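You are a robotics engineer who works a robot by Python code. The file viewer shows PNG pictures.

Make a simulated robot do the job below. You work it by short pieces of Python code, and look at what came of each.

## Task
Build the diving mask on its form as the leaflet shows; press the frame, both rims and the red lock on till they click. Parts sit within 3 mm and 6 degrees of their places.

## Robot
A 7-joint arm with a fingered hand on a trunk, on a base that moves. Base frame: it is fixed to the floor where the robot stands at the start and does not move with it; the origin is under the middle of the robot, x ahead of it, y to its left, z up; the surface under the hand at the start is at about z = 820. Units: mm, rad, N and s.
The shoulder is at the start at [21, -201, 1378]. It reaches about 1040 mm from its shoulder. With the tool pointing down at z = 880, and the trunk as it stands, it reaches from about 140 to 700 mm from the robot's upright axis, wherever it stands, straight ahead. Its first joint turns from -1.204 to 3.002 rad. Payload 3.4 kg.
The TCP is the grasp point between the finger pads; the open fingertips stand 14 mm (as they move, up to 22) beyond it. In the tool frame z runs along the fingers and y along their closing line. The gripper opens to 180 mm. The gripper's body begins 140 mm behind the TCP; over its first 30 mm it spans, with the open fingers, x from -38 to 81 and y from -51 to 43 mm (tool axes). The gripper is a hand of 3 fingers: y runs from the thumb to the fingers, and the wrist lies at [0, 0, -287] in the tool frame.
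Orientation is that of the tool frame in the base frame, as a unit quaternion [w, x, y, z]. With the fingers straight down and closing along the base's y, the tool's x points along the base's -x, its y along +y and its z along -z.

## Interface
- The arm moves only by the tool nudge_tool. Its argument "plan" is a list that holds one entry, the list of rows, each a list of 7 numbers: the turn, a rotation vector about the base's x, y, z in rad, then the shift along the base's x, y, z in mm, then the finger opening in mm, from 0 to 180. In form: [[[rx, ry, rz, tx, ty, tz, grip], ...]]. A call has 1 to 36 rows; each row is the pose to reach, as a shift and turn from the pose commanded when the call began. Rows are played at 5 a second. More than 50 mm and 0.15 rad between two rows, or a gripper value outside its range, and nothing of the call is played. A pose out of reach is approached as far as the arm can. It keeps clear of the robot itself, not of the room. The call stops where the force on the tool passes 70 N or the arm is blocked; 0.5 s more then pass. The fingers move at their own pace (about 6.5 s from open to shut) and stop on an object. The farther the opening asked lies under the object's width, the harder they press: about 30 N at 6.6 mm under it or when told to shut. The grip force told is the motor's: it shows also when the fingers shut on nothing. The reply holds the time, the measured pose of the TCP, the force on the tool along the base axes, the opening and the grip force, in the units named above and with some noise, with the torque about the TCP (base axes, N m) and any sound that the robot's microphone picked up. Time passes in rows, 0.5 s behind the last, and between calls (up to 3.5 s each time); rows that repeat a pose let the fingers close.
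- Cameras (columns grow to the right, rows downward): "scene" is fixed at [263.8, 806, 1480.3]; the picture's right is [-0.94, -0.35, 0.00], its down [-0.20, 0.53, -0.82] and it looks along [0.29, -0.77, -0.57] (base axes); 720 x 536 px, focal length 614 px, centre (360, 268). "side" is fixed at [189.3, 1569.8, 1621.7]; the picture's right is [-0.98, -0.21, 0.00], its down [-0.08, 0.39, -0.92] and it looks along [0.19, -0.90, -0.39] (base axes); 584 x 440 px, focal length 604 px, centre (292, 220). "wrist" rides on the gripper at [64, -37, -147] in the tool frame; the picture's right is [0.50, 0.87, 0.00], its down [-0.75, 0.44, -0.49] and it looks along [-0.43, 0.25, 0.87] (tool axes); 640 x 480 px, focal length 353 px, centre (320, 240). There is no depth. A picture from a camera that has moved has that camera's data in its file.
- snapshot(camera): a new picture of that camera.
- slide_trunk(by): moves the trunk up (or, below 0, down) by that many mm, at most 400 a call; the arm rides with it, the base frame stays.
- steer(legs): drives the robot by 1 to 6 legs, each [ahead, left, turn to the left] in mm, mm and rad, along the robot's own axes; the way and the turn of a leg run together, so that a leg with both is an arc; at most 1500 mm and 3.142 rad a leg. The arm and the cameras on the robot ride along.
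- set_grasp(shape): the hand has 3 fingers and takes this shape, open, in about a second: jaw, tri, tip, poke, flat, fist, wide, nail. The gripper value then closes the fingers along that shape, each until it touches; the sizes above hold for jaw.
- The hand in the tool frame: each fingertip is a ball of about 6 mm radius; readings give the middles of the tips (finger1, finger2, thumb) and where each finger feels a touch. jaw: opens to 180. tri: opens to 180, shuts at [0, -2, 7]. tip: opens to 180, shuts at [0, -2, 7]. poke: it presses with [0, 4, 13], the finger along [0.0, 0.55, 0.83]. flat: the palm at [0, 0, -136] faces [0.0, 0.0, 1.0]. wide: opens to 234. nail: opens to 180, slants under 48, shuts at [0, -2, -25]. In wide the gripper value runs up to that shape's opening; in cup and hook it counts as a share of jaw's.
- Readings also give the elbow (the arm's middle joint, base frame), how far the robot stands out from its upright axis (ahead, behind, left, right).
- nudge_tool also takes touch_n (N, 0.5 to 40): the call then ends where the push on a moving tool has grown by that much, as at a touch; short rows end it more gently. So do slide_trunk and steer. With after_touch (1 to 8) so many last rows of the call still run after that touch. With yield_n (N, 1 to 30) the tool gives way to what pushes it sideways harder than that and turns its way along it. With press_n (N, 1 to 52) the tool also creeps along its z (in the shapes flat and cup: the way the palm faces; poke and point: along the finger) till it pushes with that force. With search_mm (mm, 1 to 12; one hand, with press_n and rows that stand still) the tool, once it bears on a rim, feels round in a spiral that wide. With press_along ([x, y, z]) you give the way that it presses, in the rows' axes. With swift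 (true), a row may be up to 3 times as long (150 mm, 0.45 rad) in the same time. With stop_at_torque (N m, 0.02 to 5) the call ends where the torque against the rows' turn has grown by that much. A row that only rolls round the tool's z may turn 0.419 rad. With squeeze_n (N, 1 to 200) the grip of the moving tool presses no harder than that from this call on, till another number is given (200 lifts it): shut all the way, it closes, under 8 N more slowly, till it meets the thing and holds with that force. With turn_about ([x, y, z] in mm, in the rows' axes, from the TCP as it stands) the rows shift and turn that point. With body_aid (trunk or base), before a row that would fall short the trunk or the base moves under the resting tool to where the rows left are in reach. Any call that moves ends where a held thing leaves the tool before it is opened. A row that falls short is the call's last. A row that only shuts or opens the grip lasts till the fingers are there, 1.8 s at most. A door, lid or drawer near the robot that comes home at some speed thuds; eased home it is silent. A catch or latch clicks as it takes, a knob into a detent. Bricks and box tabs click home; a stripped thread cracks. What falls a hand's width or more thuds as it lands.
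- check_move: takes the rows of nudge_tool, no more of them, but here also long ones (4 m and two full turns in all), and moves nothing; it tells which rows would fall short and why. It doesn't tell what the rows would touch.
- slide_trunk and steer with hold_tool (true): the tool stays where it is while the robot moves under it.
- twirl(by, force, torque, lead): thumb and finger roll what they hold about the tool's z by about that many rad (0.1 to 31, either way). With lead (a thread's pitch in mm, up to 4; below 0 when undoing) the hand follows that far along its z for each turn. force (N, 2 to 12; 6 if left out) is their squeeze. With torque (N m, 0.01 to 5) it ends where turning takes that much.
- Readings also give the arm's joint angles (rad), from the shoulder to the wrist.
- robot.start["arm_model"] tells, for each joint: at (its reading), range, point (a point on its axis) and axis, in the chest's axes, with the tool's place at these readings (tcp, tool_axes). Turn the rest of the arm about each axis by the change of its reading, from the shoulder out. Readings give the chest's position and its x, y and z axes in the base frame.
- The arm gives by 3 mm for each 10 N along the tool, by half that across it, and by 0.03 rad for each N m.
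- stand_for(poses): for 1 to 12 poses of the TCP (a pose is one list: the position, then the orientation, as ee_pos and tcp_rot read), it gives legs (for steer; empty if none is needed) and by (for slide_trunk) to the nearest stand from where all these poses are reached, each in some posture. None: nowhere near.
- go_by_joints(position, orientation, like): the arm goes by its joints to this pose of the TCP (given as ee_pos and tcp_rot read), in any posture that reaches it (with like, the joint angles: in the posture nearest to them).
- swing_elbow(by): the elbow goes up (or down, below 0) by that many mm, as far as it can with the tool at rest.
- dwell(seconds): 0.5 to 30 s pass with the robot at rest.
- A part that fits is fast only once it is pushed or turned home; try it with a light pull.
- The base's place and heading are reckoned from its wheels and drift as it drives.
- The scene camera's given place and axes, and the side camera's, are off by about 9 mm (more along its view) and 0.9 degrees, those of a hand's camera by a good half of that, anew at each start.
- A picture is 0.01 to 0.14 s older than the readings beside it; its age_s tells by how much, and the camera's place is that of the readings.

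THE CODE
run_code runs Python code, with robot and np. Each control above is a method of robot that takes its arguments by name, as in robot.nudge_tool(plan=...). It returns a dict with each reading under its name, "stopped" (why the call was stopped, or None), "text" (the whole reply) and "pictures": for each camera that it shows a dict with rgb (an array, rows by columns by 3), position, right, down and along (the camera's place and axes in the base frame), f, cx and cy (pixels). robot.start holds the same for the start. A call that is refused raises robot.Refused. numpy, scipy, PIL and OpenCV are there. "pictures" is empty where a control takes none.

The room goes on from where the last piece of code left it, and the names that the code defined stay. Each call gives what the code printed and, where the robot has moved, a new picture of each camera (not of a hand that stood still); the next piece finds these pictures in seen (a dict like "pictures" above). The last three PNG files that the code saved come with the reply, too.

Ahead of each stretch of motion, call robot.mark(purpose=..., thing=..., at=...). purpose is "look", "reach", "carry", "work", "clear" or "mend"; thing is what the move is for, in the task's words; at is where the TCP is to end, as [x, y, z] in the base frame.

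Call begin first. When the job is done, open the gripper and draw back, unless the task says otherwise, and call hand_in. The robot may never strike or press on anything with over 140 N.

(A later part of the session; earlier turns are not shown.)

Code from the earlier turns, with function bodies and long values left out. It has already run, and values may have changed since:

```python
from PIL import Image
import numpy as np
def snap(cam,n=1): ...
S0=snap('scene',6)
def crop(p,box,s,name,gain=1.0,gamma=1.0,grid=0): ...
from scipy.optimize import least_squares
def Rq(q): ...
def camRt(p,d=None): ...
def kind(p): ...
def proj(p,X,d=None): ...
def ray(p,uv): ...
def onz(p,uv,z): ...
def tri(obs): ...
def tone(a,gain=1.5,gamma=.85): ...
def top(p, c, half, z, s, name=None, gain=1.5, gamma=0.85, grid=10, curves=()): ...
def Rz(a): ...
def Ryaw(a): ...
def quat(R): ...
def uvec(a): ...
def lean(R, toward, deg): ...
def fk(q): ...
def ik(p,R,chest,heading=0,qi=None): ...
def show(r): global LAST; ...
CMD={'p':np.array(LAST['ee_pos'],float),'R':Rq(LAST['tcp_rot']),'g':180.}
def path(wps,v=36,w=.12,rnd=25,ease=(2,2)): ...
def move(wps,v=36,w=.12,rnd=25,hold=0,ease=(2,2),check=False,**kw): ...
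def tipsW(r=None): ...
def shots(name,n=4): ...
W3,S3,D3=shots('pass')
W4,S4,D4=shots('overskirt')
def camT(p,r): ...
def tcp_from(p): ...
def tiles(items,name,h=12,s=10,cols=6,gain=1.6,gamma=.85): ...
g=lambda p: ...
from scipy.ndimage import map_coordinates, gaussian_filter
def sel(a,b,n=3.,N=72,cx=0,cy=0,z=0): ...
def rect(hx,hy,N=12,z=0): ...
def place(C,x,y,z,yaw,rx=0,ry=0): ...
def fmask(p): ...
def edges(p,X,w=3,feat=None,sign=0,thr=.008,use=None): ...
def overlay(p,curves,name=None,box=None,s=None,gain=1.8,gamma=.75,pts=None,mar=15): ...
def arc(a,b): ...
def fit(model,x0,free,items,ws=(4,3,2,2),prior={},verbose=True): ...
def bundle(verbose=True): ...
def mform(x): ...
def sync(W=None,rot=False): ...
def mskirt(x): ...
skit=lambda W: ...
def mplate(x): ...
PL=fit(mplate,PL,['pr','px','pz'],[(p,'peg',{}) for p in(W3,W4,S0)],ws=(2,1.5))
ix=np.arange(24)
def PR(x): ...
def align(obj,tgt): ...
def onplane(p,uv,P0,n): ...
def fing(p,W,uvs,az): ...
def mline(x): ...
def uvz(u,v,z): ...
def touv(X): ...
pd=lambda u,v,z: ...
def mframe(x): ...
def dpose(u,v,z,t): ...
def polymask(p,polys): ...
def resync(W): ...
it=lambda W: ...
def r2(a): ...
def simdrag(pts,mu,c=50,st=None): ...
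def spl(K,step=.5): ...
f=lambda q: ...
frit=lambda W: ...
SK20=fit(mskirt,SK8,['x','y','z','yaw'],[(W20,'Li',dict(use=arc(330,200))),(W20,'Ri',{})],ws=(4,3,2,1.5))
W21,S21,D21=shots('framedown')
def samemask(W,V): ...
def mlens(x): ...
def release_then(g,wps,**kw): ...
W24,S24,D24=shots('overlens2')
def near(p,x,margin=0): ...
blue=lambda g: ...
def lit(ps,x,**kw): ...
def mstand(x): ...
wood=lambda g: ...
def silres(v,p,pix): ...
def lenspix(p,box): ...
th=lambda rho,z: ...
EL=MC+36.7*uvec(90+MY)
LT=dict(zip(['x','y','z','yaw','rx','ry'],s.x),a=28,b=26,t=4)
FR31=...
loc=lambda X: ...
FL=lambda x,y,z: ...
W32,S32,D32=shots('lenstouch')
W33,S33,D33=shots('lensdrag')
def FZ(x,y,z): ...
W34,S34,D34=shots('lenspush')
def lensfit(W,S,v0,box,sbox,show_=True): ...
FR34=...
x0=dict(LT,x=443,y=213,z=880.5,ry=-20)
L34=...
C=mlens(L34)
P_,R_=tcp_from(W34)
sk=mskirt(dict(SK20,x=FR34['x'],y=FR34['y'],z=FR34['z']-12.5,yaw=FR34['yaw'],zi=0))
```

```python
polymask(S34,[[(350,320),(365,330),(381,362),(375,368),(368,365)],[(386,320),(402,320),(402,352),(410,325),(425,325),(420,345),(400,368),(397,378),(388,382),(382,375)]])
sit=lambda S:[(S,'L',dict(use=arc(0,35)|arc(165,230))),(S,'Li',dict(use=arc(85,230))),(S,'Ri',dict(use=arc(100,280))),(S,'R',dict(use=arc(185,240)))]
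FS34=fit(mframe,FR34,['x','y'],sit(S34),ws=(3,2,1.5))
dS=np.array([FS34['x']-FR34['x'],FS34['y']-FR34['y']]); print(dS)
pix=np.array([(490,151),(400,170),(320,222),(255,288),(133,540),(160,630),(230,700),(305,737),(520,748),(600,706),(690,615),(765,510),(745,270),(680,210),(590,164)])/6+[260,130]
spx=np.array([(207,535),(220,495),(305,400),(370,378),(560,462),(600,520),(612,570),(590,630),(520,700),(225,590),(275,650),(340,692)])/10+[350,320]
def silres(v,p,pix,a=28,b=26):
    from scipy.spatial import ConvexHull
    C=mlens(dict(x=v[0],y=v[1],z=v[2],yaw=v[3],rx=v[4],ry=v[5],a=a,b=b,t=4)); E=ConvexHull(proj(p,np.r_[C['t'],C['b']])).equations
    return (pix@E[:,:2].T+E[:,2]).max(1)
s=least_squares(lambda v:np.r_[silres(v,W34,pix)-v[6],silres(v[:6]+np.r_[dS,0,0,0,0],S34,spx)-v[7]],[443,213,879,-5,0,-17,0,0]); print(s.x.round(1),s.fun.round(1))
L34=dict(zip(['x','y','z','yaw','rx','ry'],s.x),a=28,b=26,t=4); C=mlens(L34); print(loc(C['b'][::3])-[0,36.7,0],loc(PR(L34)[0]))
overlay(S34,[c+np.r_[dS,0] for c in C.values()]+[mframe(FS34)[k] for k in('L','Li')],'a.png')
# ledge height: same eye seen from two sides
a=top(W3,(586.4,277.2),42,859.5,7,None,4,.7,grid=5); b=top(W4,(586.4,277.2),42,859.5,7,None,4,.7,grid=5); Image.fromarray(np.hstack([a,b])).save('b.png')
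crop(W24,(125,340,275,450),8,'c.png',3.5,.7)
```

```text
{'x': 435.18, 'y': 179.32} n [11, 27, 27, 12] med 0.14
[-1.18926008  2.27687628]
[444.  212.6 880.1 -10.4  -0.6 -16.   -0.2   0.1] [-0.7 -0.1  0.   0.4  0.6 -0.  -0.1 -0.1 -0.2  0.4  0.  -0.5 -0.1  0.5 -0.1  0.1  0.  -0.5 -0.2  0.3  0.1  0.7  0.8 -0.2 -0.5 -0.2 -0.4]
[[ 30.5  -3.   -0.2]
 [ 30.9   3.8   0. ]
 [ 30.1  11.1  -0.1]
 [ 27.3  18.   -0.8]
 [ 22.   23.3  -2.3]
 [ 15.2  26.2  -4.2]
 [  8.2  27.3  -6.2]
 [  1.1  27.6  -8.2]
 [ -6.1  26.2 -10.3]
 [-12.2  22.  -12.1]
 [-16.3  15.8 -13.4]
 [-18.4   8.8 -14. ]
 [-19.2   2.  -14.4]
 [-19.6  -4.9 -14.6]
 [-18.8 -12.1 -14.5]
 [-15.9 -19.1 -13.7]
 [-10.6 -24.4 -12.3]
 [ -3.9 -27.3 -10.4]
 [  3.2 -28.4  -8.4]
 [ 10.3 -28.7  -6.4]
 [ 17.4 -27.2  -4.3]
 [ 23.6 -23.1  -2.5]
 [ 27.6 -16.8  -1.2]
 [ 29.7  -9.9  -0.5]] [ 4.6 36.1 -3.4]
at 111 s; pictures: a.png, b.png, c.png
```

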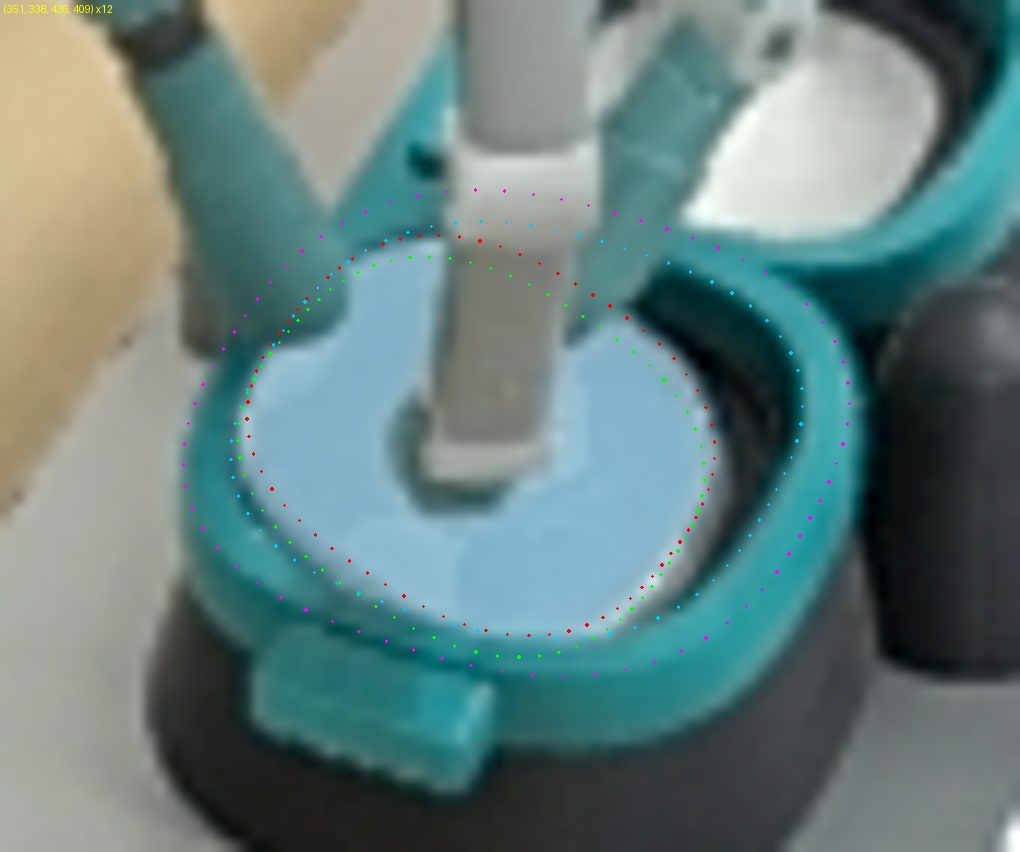

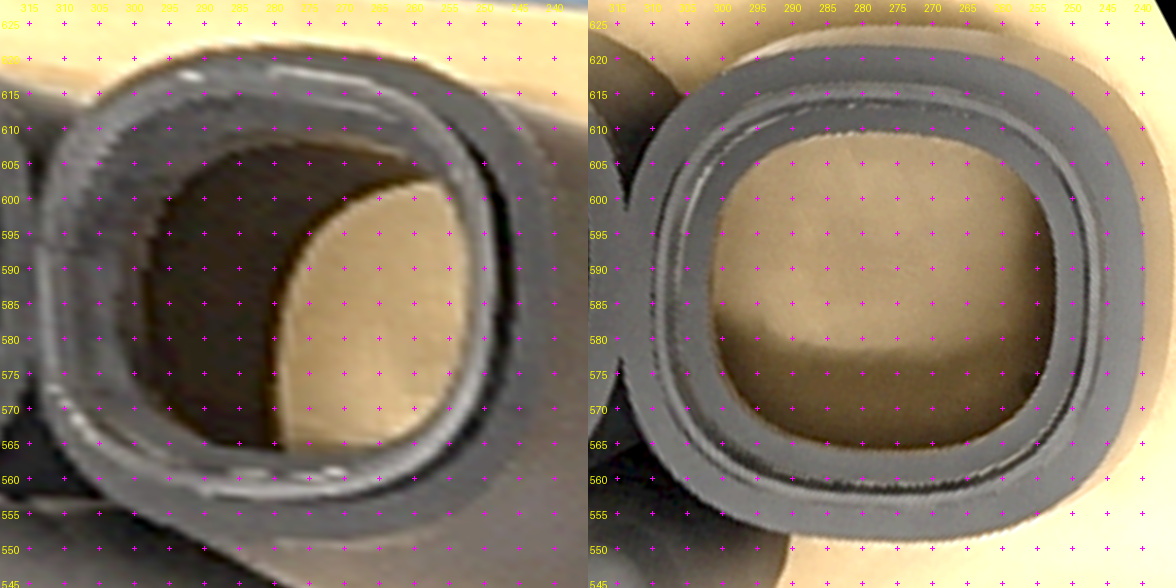

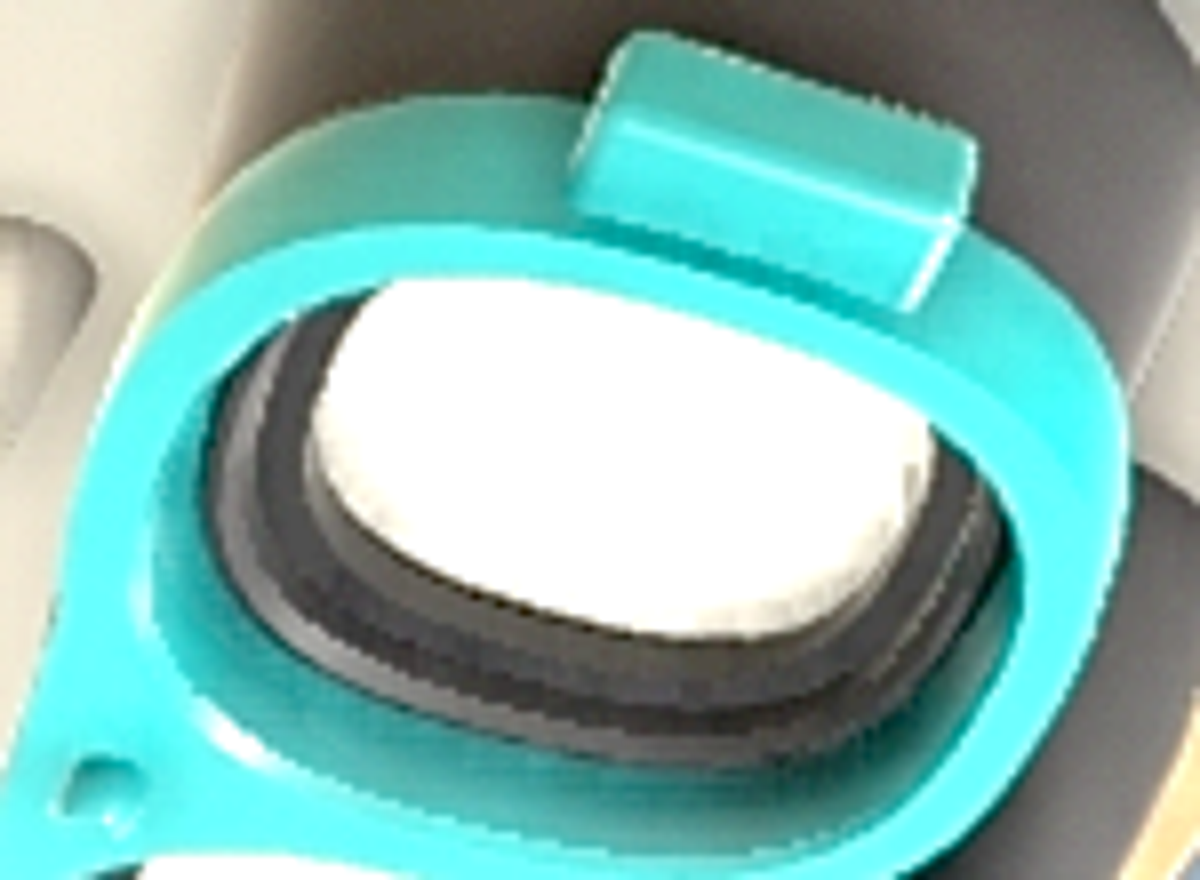

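```python
CMD['R']=Ryaw(85); resync(W34)
p0=CMD['p'].copy()
r=move([(p0+[0,0,1.5],None,22),(FZ(5.5,36.7,898.8),None,22)],v=3,rnd=1,ease=(0,0))
r=move([(FZ(.5,36.7,889),None,22)],v=1.3,ease=(0,0),touch_n=7)
W35,S35,D35=shots('lenspress'); print(tcp_from(W35)[0],loc(tcp_from(W35)[0]))
crop(S35,(350,320,460,420),10,'b.png',1.8,.8)
top(W35,EL[:2],45,876,11,'c.png',2.5,.75,grid=5)
```

```text
clock: 112.3
ee_pos: [446.0, 213.4, 899.6]
tcp_rot: [0.002, -0.674, 0.738, 0.001]
wrist_force: [7.9, -0.7, 2.5]
wrist_torque: [0.01, -0.17, -0.02]
finger_gap: 24.1
gripper_force: 0.0
shape: jaw
fingertips: [[14.6, 8.6, 6.7], [-15.5, 8.4, 7.0], [-0.1, -21.2, 7.7]]
touch: [-, -, [-0.1, -23.1, 14.2]]
joint angles: [1.279, 0.408, -1.354, 1.778, -1.852, 1.709, 1.408]
joints allow a turn about the tool's z of: [1.745, -4.363]
robot x, y, heading: [8.6, 186.1, 0.006]
err [ 1.7 -0.1  0.8] [ 0.24 -0.09 -0.19]
clock: 113.8
ee_pos: [448.6, 213.4, 901.0]
tcp_rot: [0.005, -0.673, 0.74, -0.005]
wrist_force: [9.6, -0.3, 3.7]
wrist_torque: [0.03, -0.2, 0.03]
finger_gap: 22.4
gripper_force: 0.1
shape: jaw
fingertips: [[14.6, 8.6, 6.7], [-15.5, 8.4, 7.0], [1.1, -16.8, 7.3]]
touch: [-, -, [-0.3, -18.2, 13.8]]
joint angles: [1.283, 0.407, -1.354, 1.778, -1.857, 1.709, 1.414]
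joints allow a turn about the tool's z of: [1.745, -4.363]
robot x, y, heading: [8.6, 186.1, 0.006]
stopped in row 5: the force on the tool changed by as much as was asked; the commanded pose now lies on the row's line, as far along as the tool got
STOPPED: stopped in row 5: the force on the tool changed by as much as was asked; the commanded pose now lies on the row's line, as far along as the tool got
err [ 9.3 -0.6 12. ] [-0.04 -0.81 -0.43]
[449.08246033 214.31321888 901.77794806] [ 9.4 38.2 18.3]
at 114 s; pictures: scene, wrist, side, b.png, c.png
```

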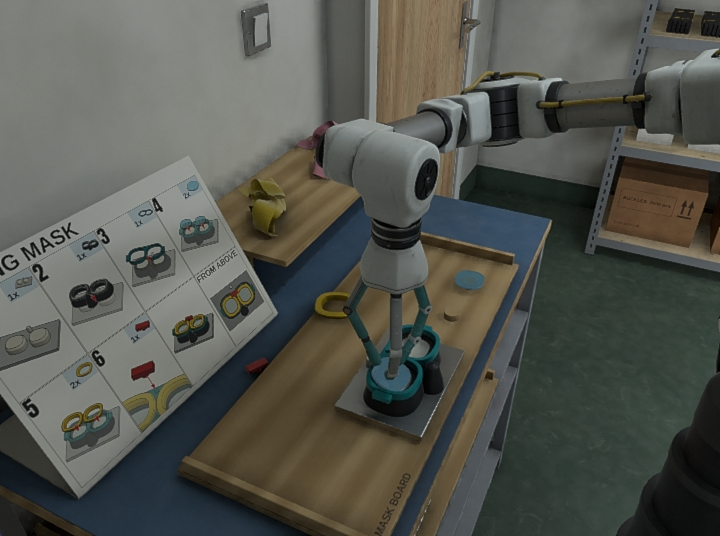

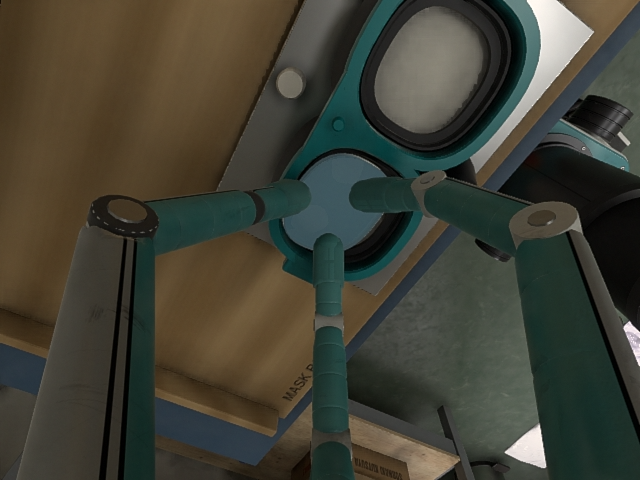

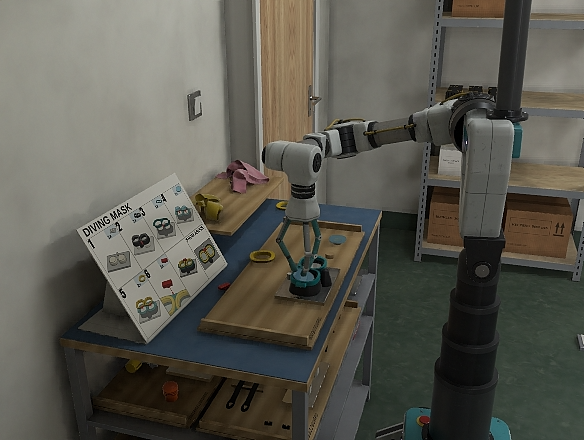

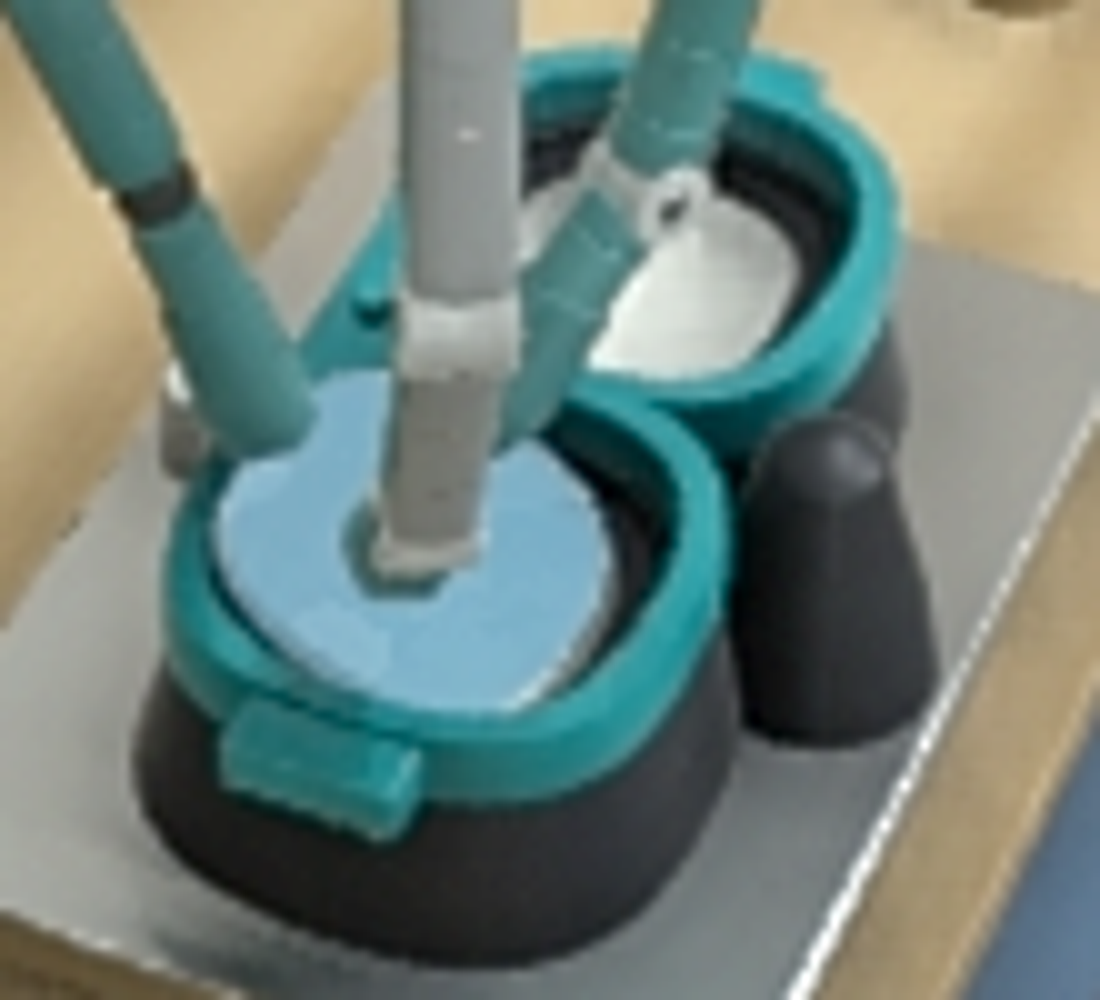

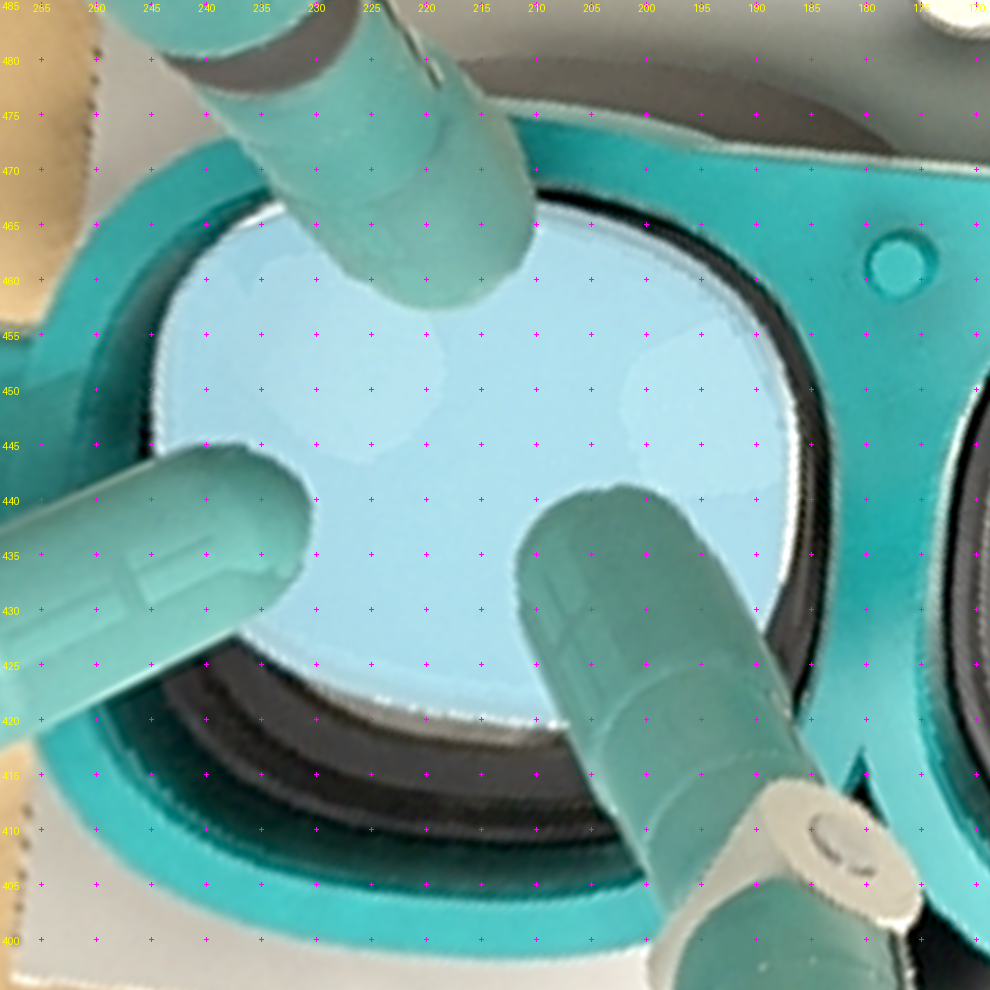

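```python
CMD['R']=Ryaw(85); resync(W35)
p0=CMD['p'].copy()
r=move([(p0+[4,-.3,-1.5],None,22),(p0+[7,-.6,0],None,22),(p0+[6,-.5,4],None,22)],v=2,rnd=1,ease=(0,0))
W36,S36,D36=shots('lensfree'); print(tcp_from(W36)[0],loc(tcp_from(W36)[0]))
crop(S36,(350,320,460,420),10,'b.png',1.8,.8)
top(W36,EL[:2],45,876,11,'c.png',2.5,.75,grid=5)
for S in(S0,S21,S34,S35,S36): fit(mplate,PL,['x','y','yaw'],[(S,'0',dict(use=ix>17)),(S,'1',{}),(S,'2',dict(use=(ix<8)|(ix>15))),(S,'3',dict(use=ix<5))],ws=(3,2))
```

```text
clock: 115.6
ee_pos: [451.5, 214.1, 904.5]
tcp_rot: [0.001, -0.676, 0.737, 0.002]
wrist_force: [3.9, 0.2, 2.3]
wrist_torque: [0.0, -0.06, -0.02]
finger_gap: 20.7
gripper_force: 0.0
shape: jaw
fingertips: [[14.6, 8.6, 6.7], [-15.5, 8.4, 7.0], [0.5, -13.2, 6.0]]
touch: [-, -, [-0.2, -14.8, 13.2]]
joint angles: [1.286, 0.408, -1.347, 1.759, -1.838, 1.712, 1.388]
joints allow a turn about the tool's z of: [1.745, -4.363]
robot x, y, heading: [8.5, 186.1, 0.006]
err [-3.3  0.9 -0.8] [0.25 0.07 0.06]
[451.57731818 212.9193913  904.35611791] [12.  37.1 20.9]
{'x': 435.04, 'y': 177.6, 'yaw': -5.4} n [6, 24, 16, 5] med 0.1
{'x': 435.24, 'y': 177.89, 'yaw': -5.59} n [6, 24, 16, 4] med 0.15
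{'x': 435.08, 'y': 177.84, 'yaw': -5.47} n [6, 24, 16, 5] med 0.17
{'x': 434.84, 'y': 177.91, 'yaw': -5.5} n [6, 24, 16, 5] med 0.13
{'x': 434.84, 'y': 177.89, 'yaw': -5.51} n [6, 24, 16, 5] med 0.15
at 116 s; pictures: scene, wrist, side, b.png, c.png
```

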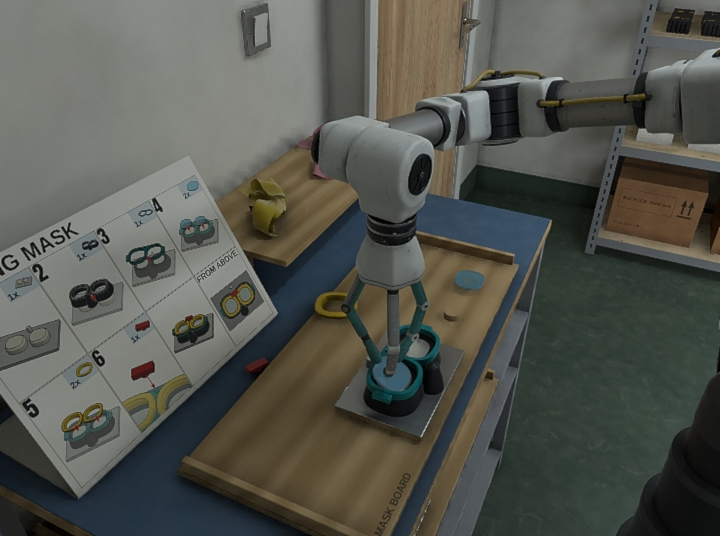

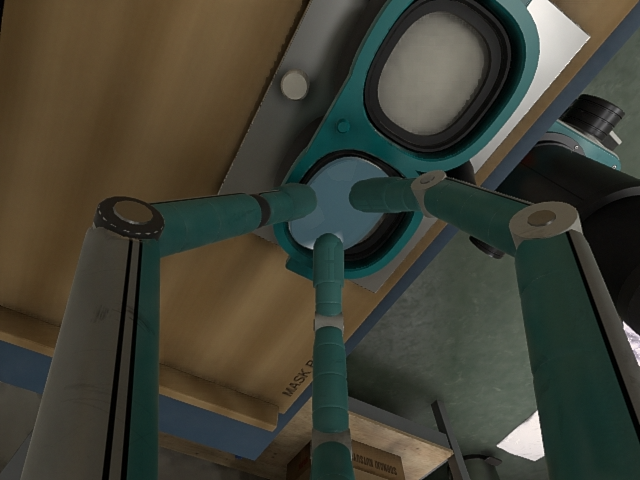

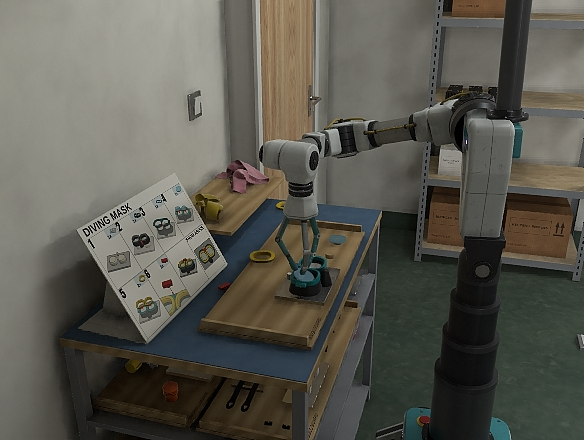

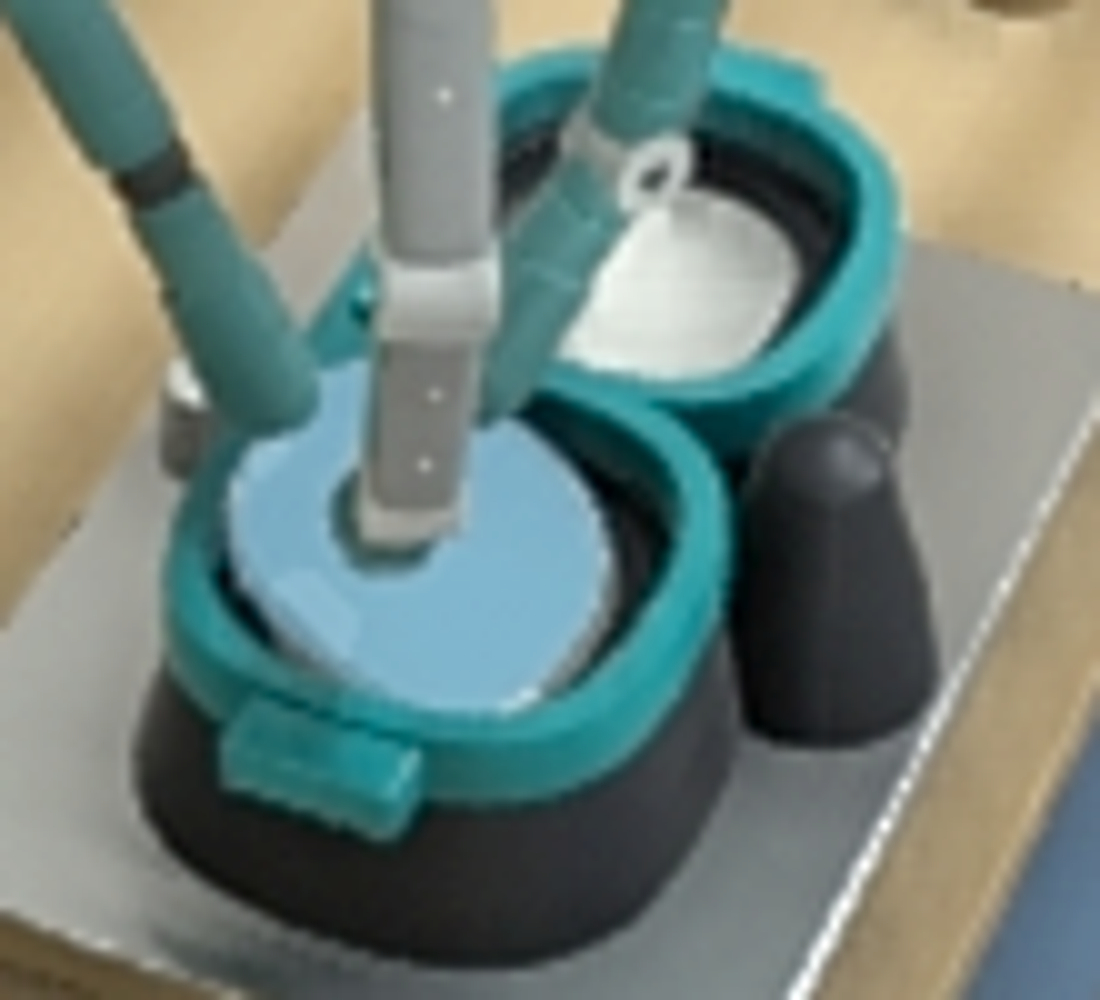

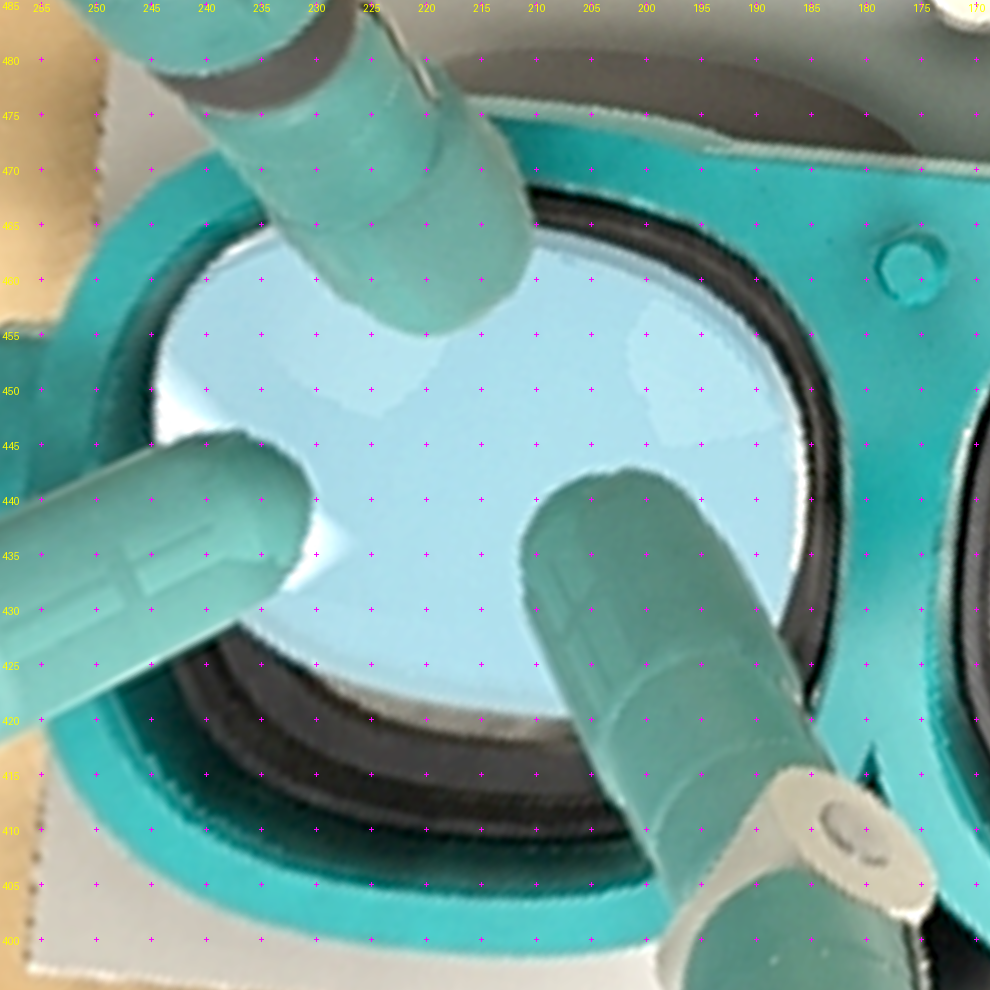

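```python
CMD['p']=(tcp_from(W36)[0]+np.array(LAST['ee_pos']))/2
r=move([(FZ(14,37,898),None,22)],v=2,ease=(0,1))
W37,S37,D37=shots('lenslow')
r=release_then(27,[(CMD['p']+[0,0,5],None,27)],v=2.5,ease=(0,0))
W38,S38,D38=shots('lensrel'); print(tcp_from(W38)[0],loc(tcp_from(W38)[0]))
crop(S38,(350,320,460,420),10,'b.png',1.8,.8)
top(W37,EL[:2],45,876,11,'a.png',2.5,.75,grid=5)
top(W38,EL[:2],45,876,11,'c.png',2.5,.75,grid=5)
```

```text
clock: 116.8
ee_pos: [452.1, 211.5, 899.0]
tcp_rot: [0.001, -0.676, 0.737, 0.003]
wrist_force: [1.1, 0.5, 1.7]
wrist_torque: [0.01, -0.05, -0.02]
finger_gap: 21.2
gripper_force: 0.0
shape: jaw
fingertips: [[14.6, 8.6, 6.7], [-15.5, 8.4, 7.0], [-0.8, -16.5, 7.3]]
touch: [-, -, [-0.1, -17.0, 13.1]]
joint angles: [1.279, 0.408, -1.353, 1.752, -1.845, 1.703, 1.381]
joints allow a turn about the tool's z of: [1.745, -4.363]
robot x, y, heading: [8.6, 186.1, 0.006]
err [-0.7 -1.5  1. ] [0.33 0.15 0.06]
clock: 118.1
ee_pos: [451.8, 213.3, 901.3]
tcp_rot: [-0.001, -0.676, 0.737, 0.004]
wrist_force: [0.0, 1.3, -0.6]
wrist_torque: [0.04, -0.01, 0.03]
finger_gap: 26.8
gripper_force: 0.1
shape: jaw
fingertips: [[16.9, 9.5, 6.6], [-17.0, 9.8, 7.0], [-0.1, -19.7, 7.7]]
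joint angles: [1.283, 0.408, -1.349, 1.752, -1.838, 1.709, 1.381]
joints allow a turn about the tool's z of: [1.745, -4.363]
robot x, y, heading: [8.5, 186.1, 0.006]
err [-1.   0.3 -1.7] [0.26 0.39 0.06]
[452.06288588 214.45749192 901.64990583] [12.4 38.6 18.1]
at 118 s; pictures: scene, wrist, side, b.png, a.png, c.png
```

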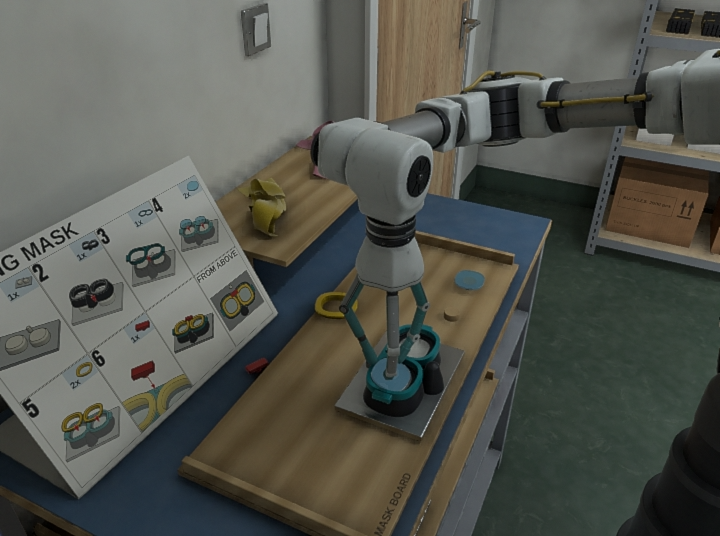

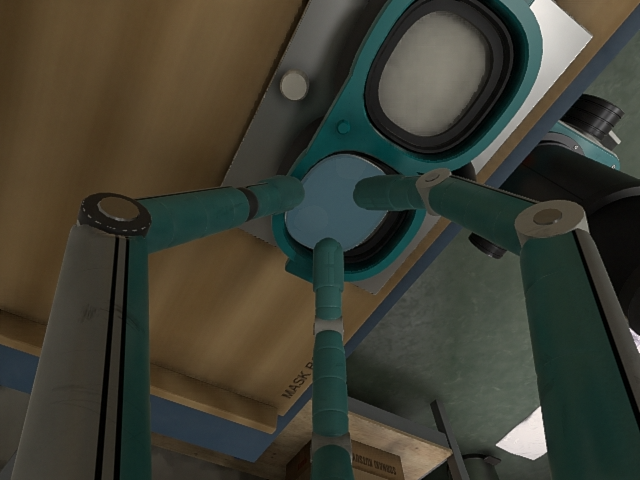

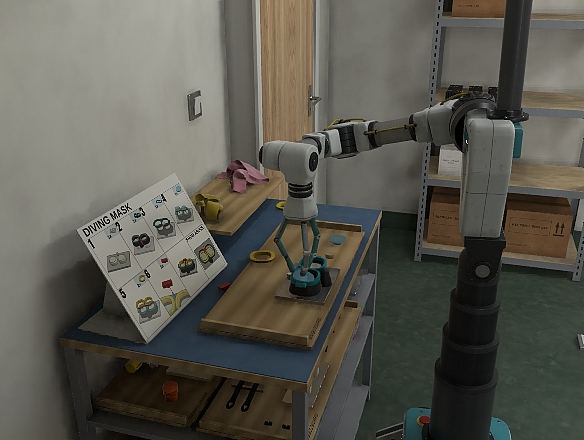

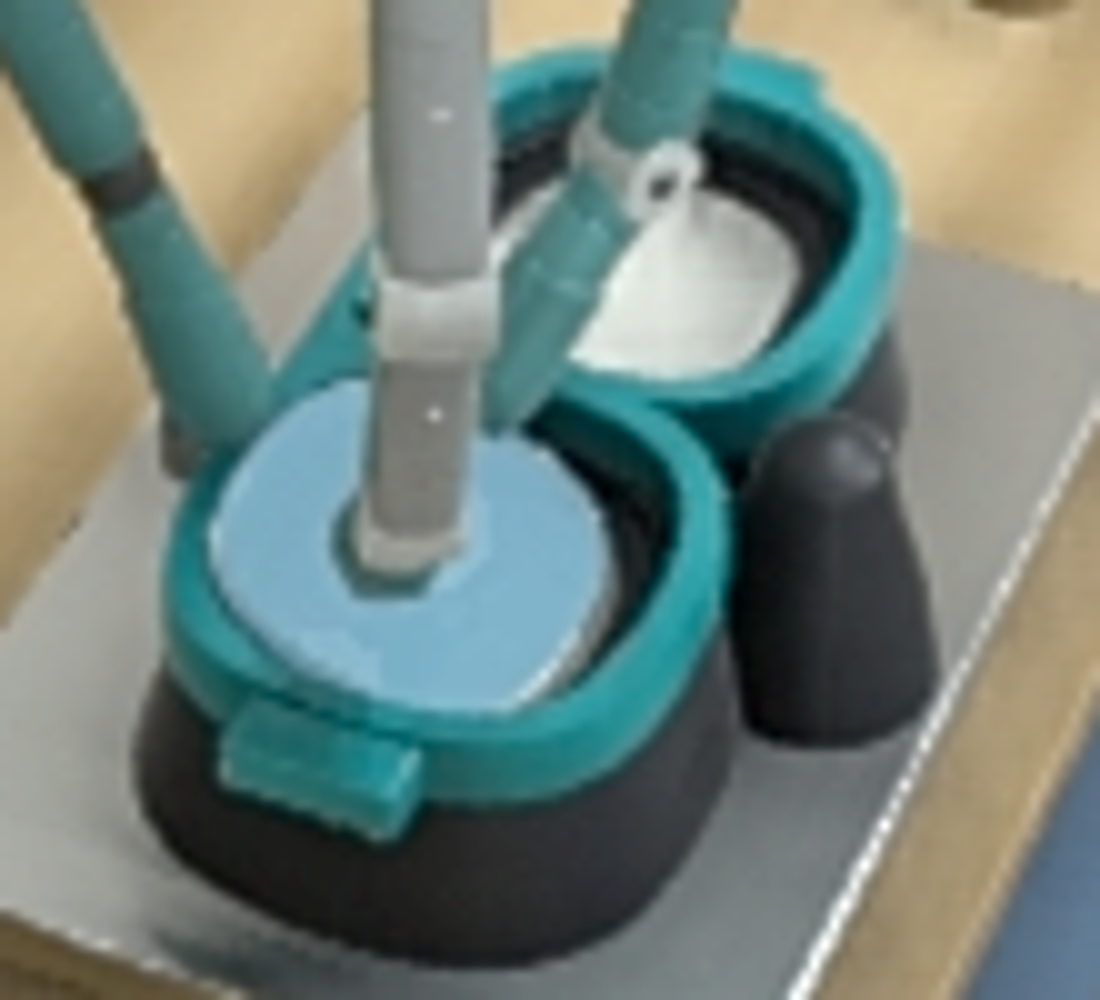

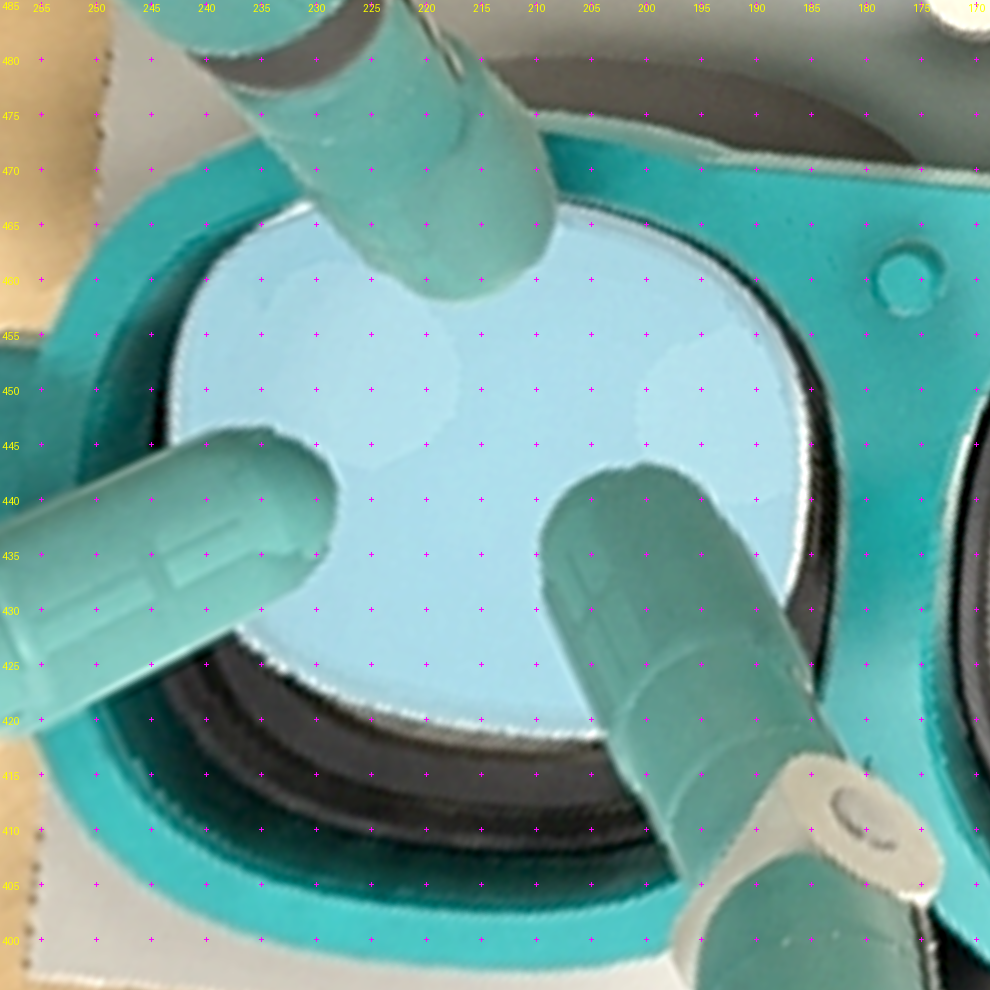

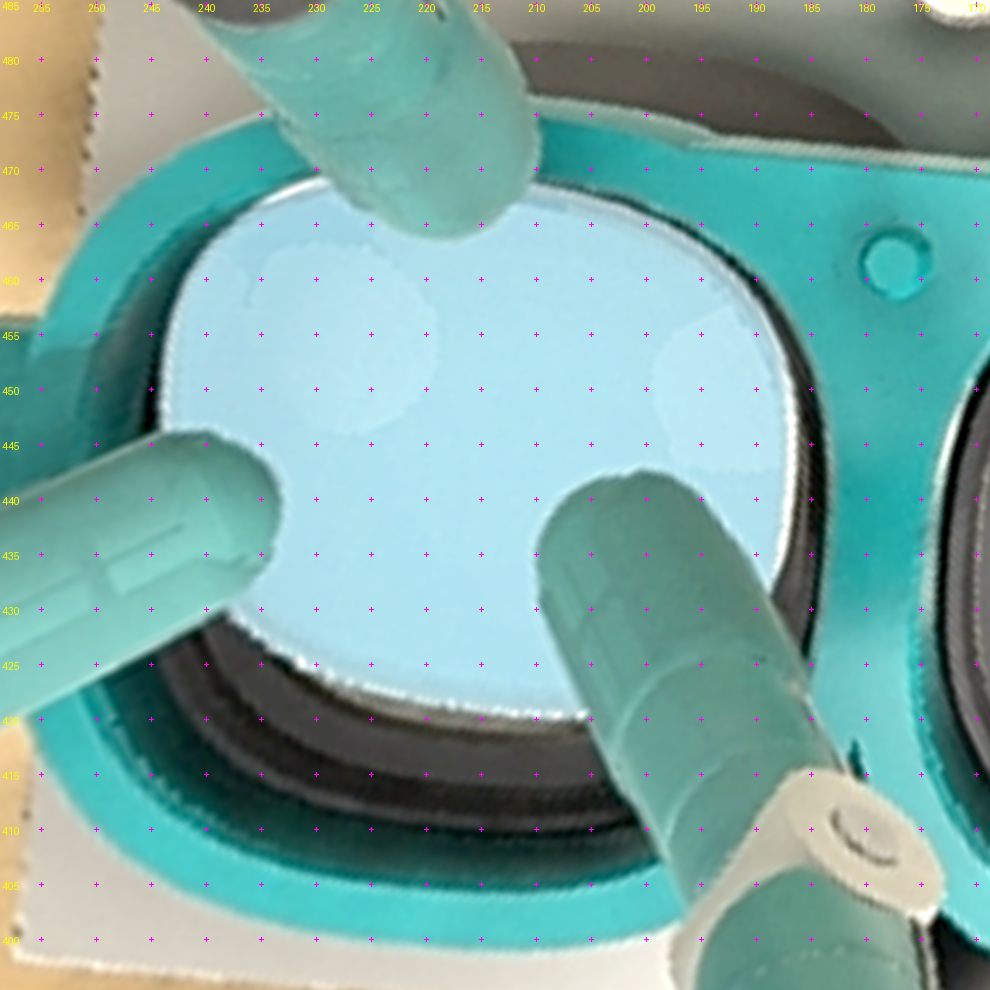

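```python
CMD['p']=(tcp_from(W38)[0]+np.array(LAST['ee_pos']))/2
r=move([(FZ(11,37,903.5),None,27),(FZ(2.5,37,903),None,27),(FZ(2,37,900),None,27)],v=3.5,rnd=2,ease=(0,0))
r=move([(FZ(-1.5,37,888.5),None,27)],v=1.4,ease=(0,0),touch_n=8)
W39,S39,D39=shots('lenspress2'); print(tcp_from(W39)[0],loc(tcp_from(W39)[0]))
crop(S39,(350,320,460,420),10,'b.png',1.8,.8)
top(W39,EL[:2],45,876,11,'c.png',2.5,.75,grid=5)
```

```text
clock: 119.6
ee_pos: [440.8, 213.4, 900.5]
tcp_rot: [-0.001, -0.676, 0.737, 0.004]
wrist_force: [0.3, -0.3, 0.8]
wrist_torque: [0.01, 0.0, 0.0]
finger_gap: 26.8
gripper_force: 0.0
shape: jaw
fingertips: [[16.9, 9.5, 6.6], [-17.0, 9.8, 7.0], [-0.1, -19.7, 7.7]]
joint angles: [1.276, 0.412, -1.353, 1.785, -1.841, 1.712, 1.41]
joints allow a turn about the tool's z of: [1.745, -4.363]
robot x, y, heading: [8.6, 186.1, 0.006]
err [-0.1 -0.7  0.5] [0.26 0.39 0.06]
clock: 121.6
ee_pos: [440.1, 213.2, 897.0]
tcp_rot: [0.002, -0.675, 0.738, 0.002]
wrist_force: [-1.0, 0.8, 1.7]
wrist_torque: [0.02, -0.03, -0.01]
finger_gap: 26.9
gripper_force: 0.1
shape: jaw
fingertips: [[16.9, 9.5, 6.6], [-17.0, 9.8, 7.0], [-0.4, -19.2, 5.8]]
touch: [-, -, [1.0, -19.2, 14.5]]
joint angles: [1.271, 0.412, -1.356, 1.792, -1.852, 1.705, 1.415]
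joints allow a turn about the tool's z of: [1.745, -4.363]
robot x, y, heading: [8.4, 186.1, 0.006]
stopped in row 8: the force on the tool changed by as much as was asked; the commanded pose now lies on the row's line, as far along as the tool got
STOPPED: stopped in row 8: the force on the tool changed by as much as was asked; the commanded pose now lies on the row's line, as far along as the tool got
err [ 2.7 -1.3  8.5] [ 0.32 -0.01 -0.11]
[438.1184173  213.03632825 897.36155742] [-1.4 36.  13.9]
at 122 s; pictures: scene, wrist, side, b.png, c.png
```

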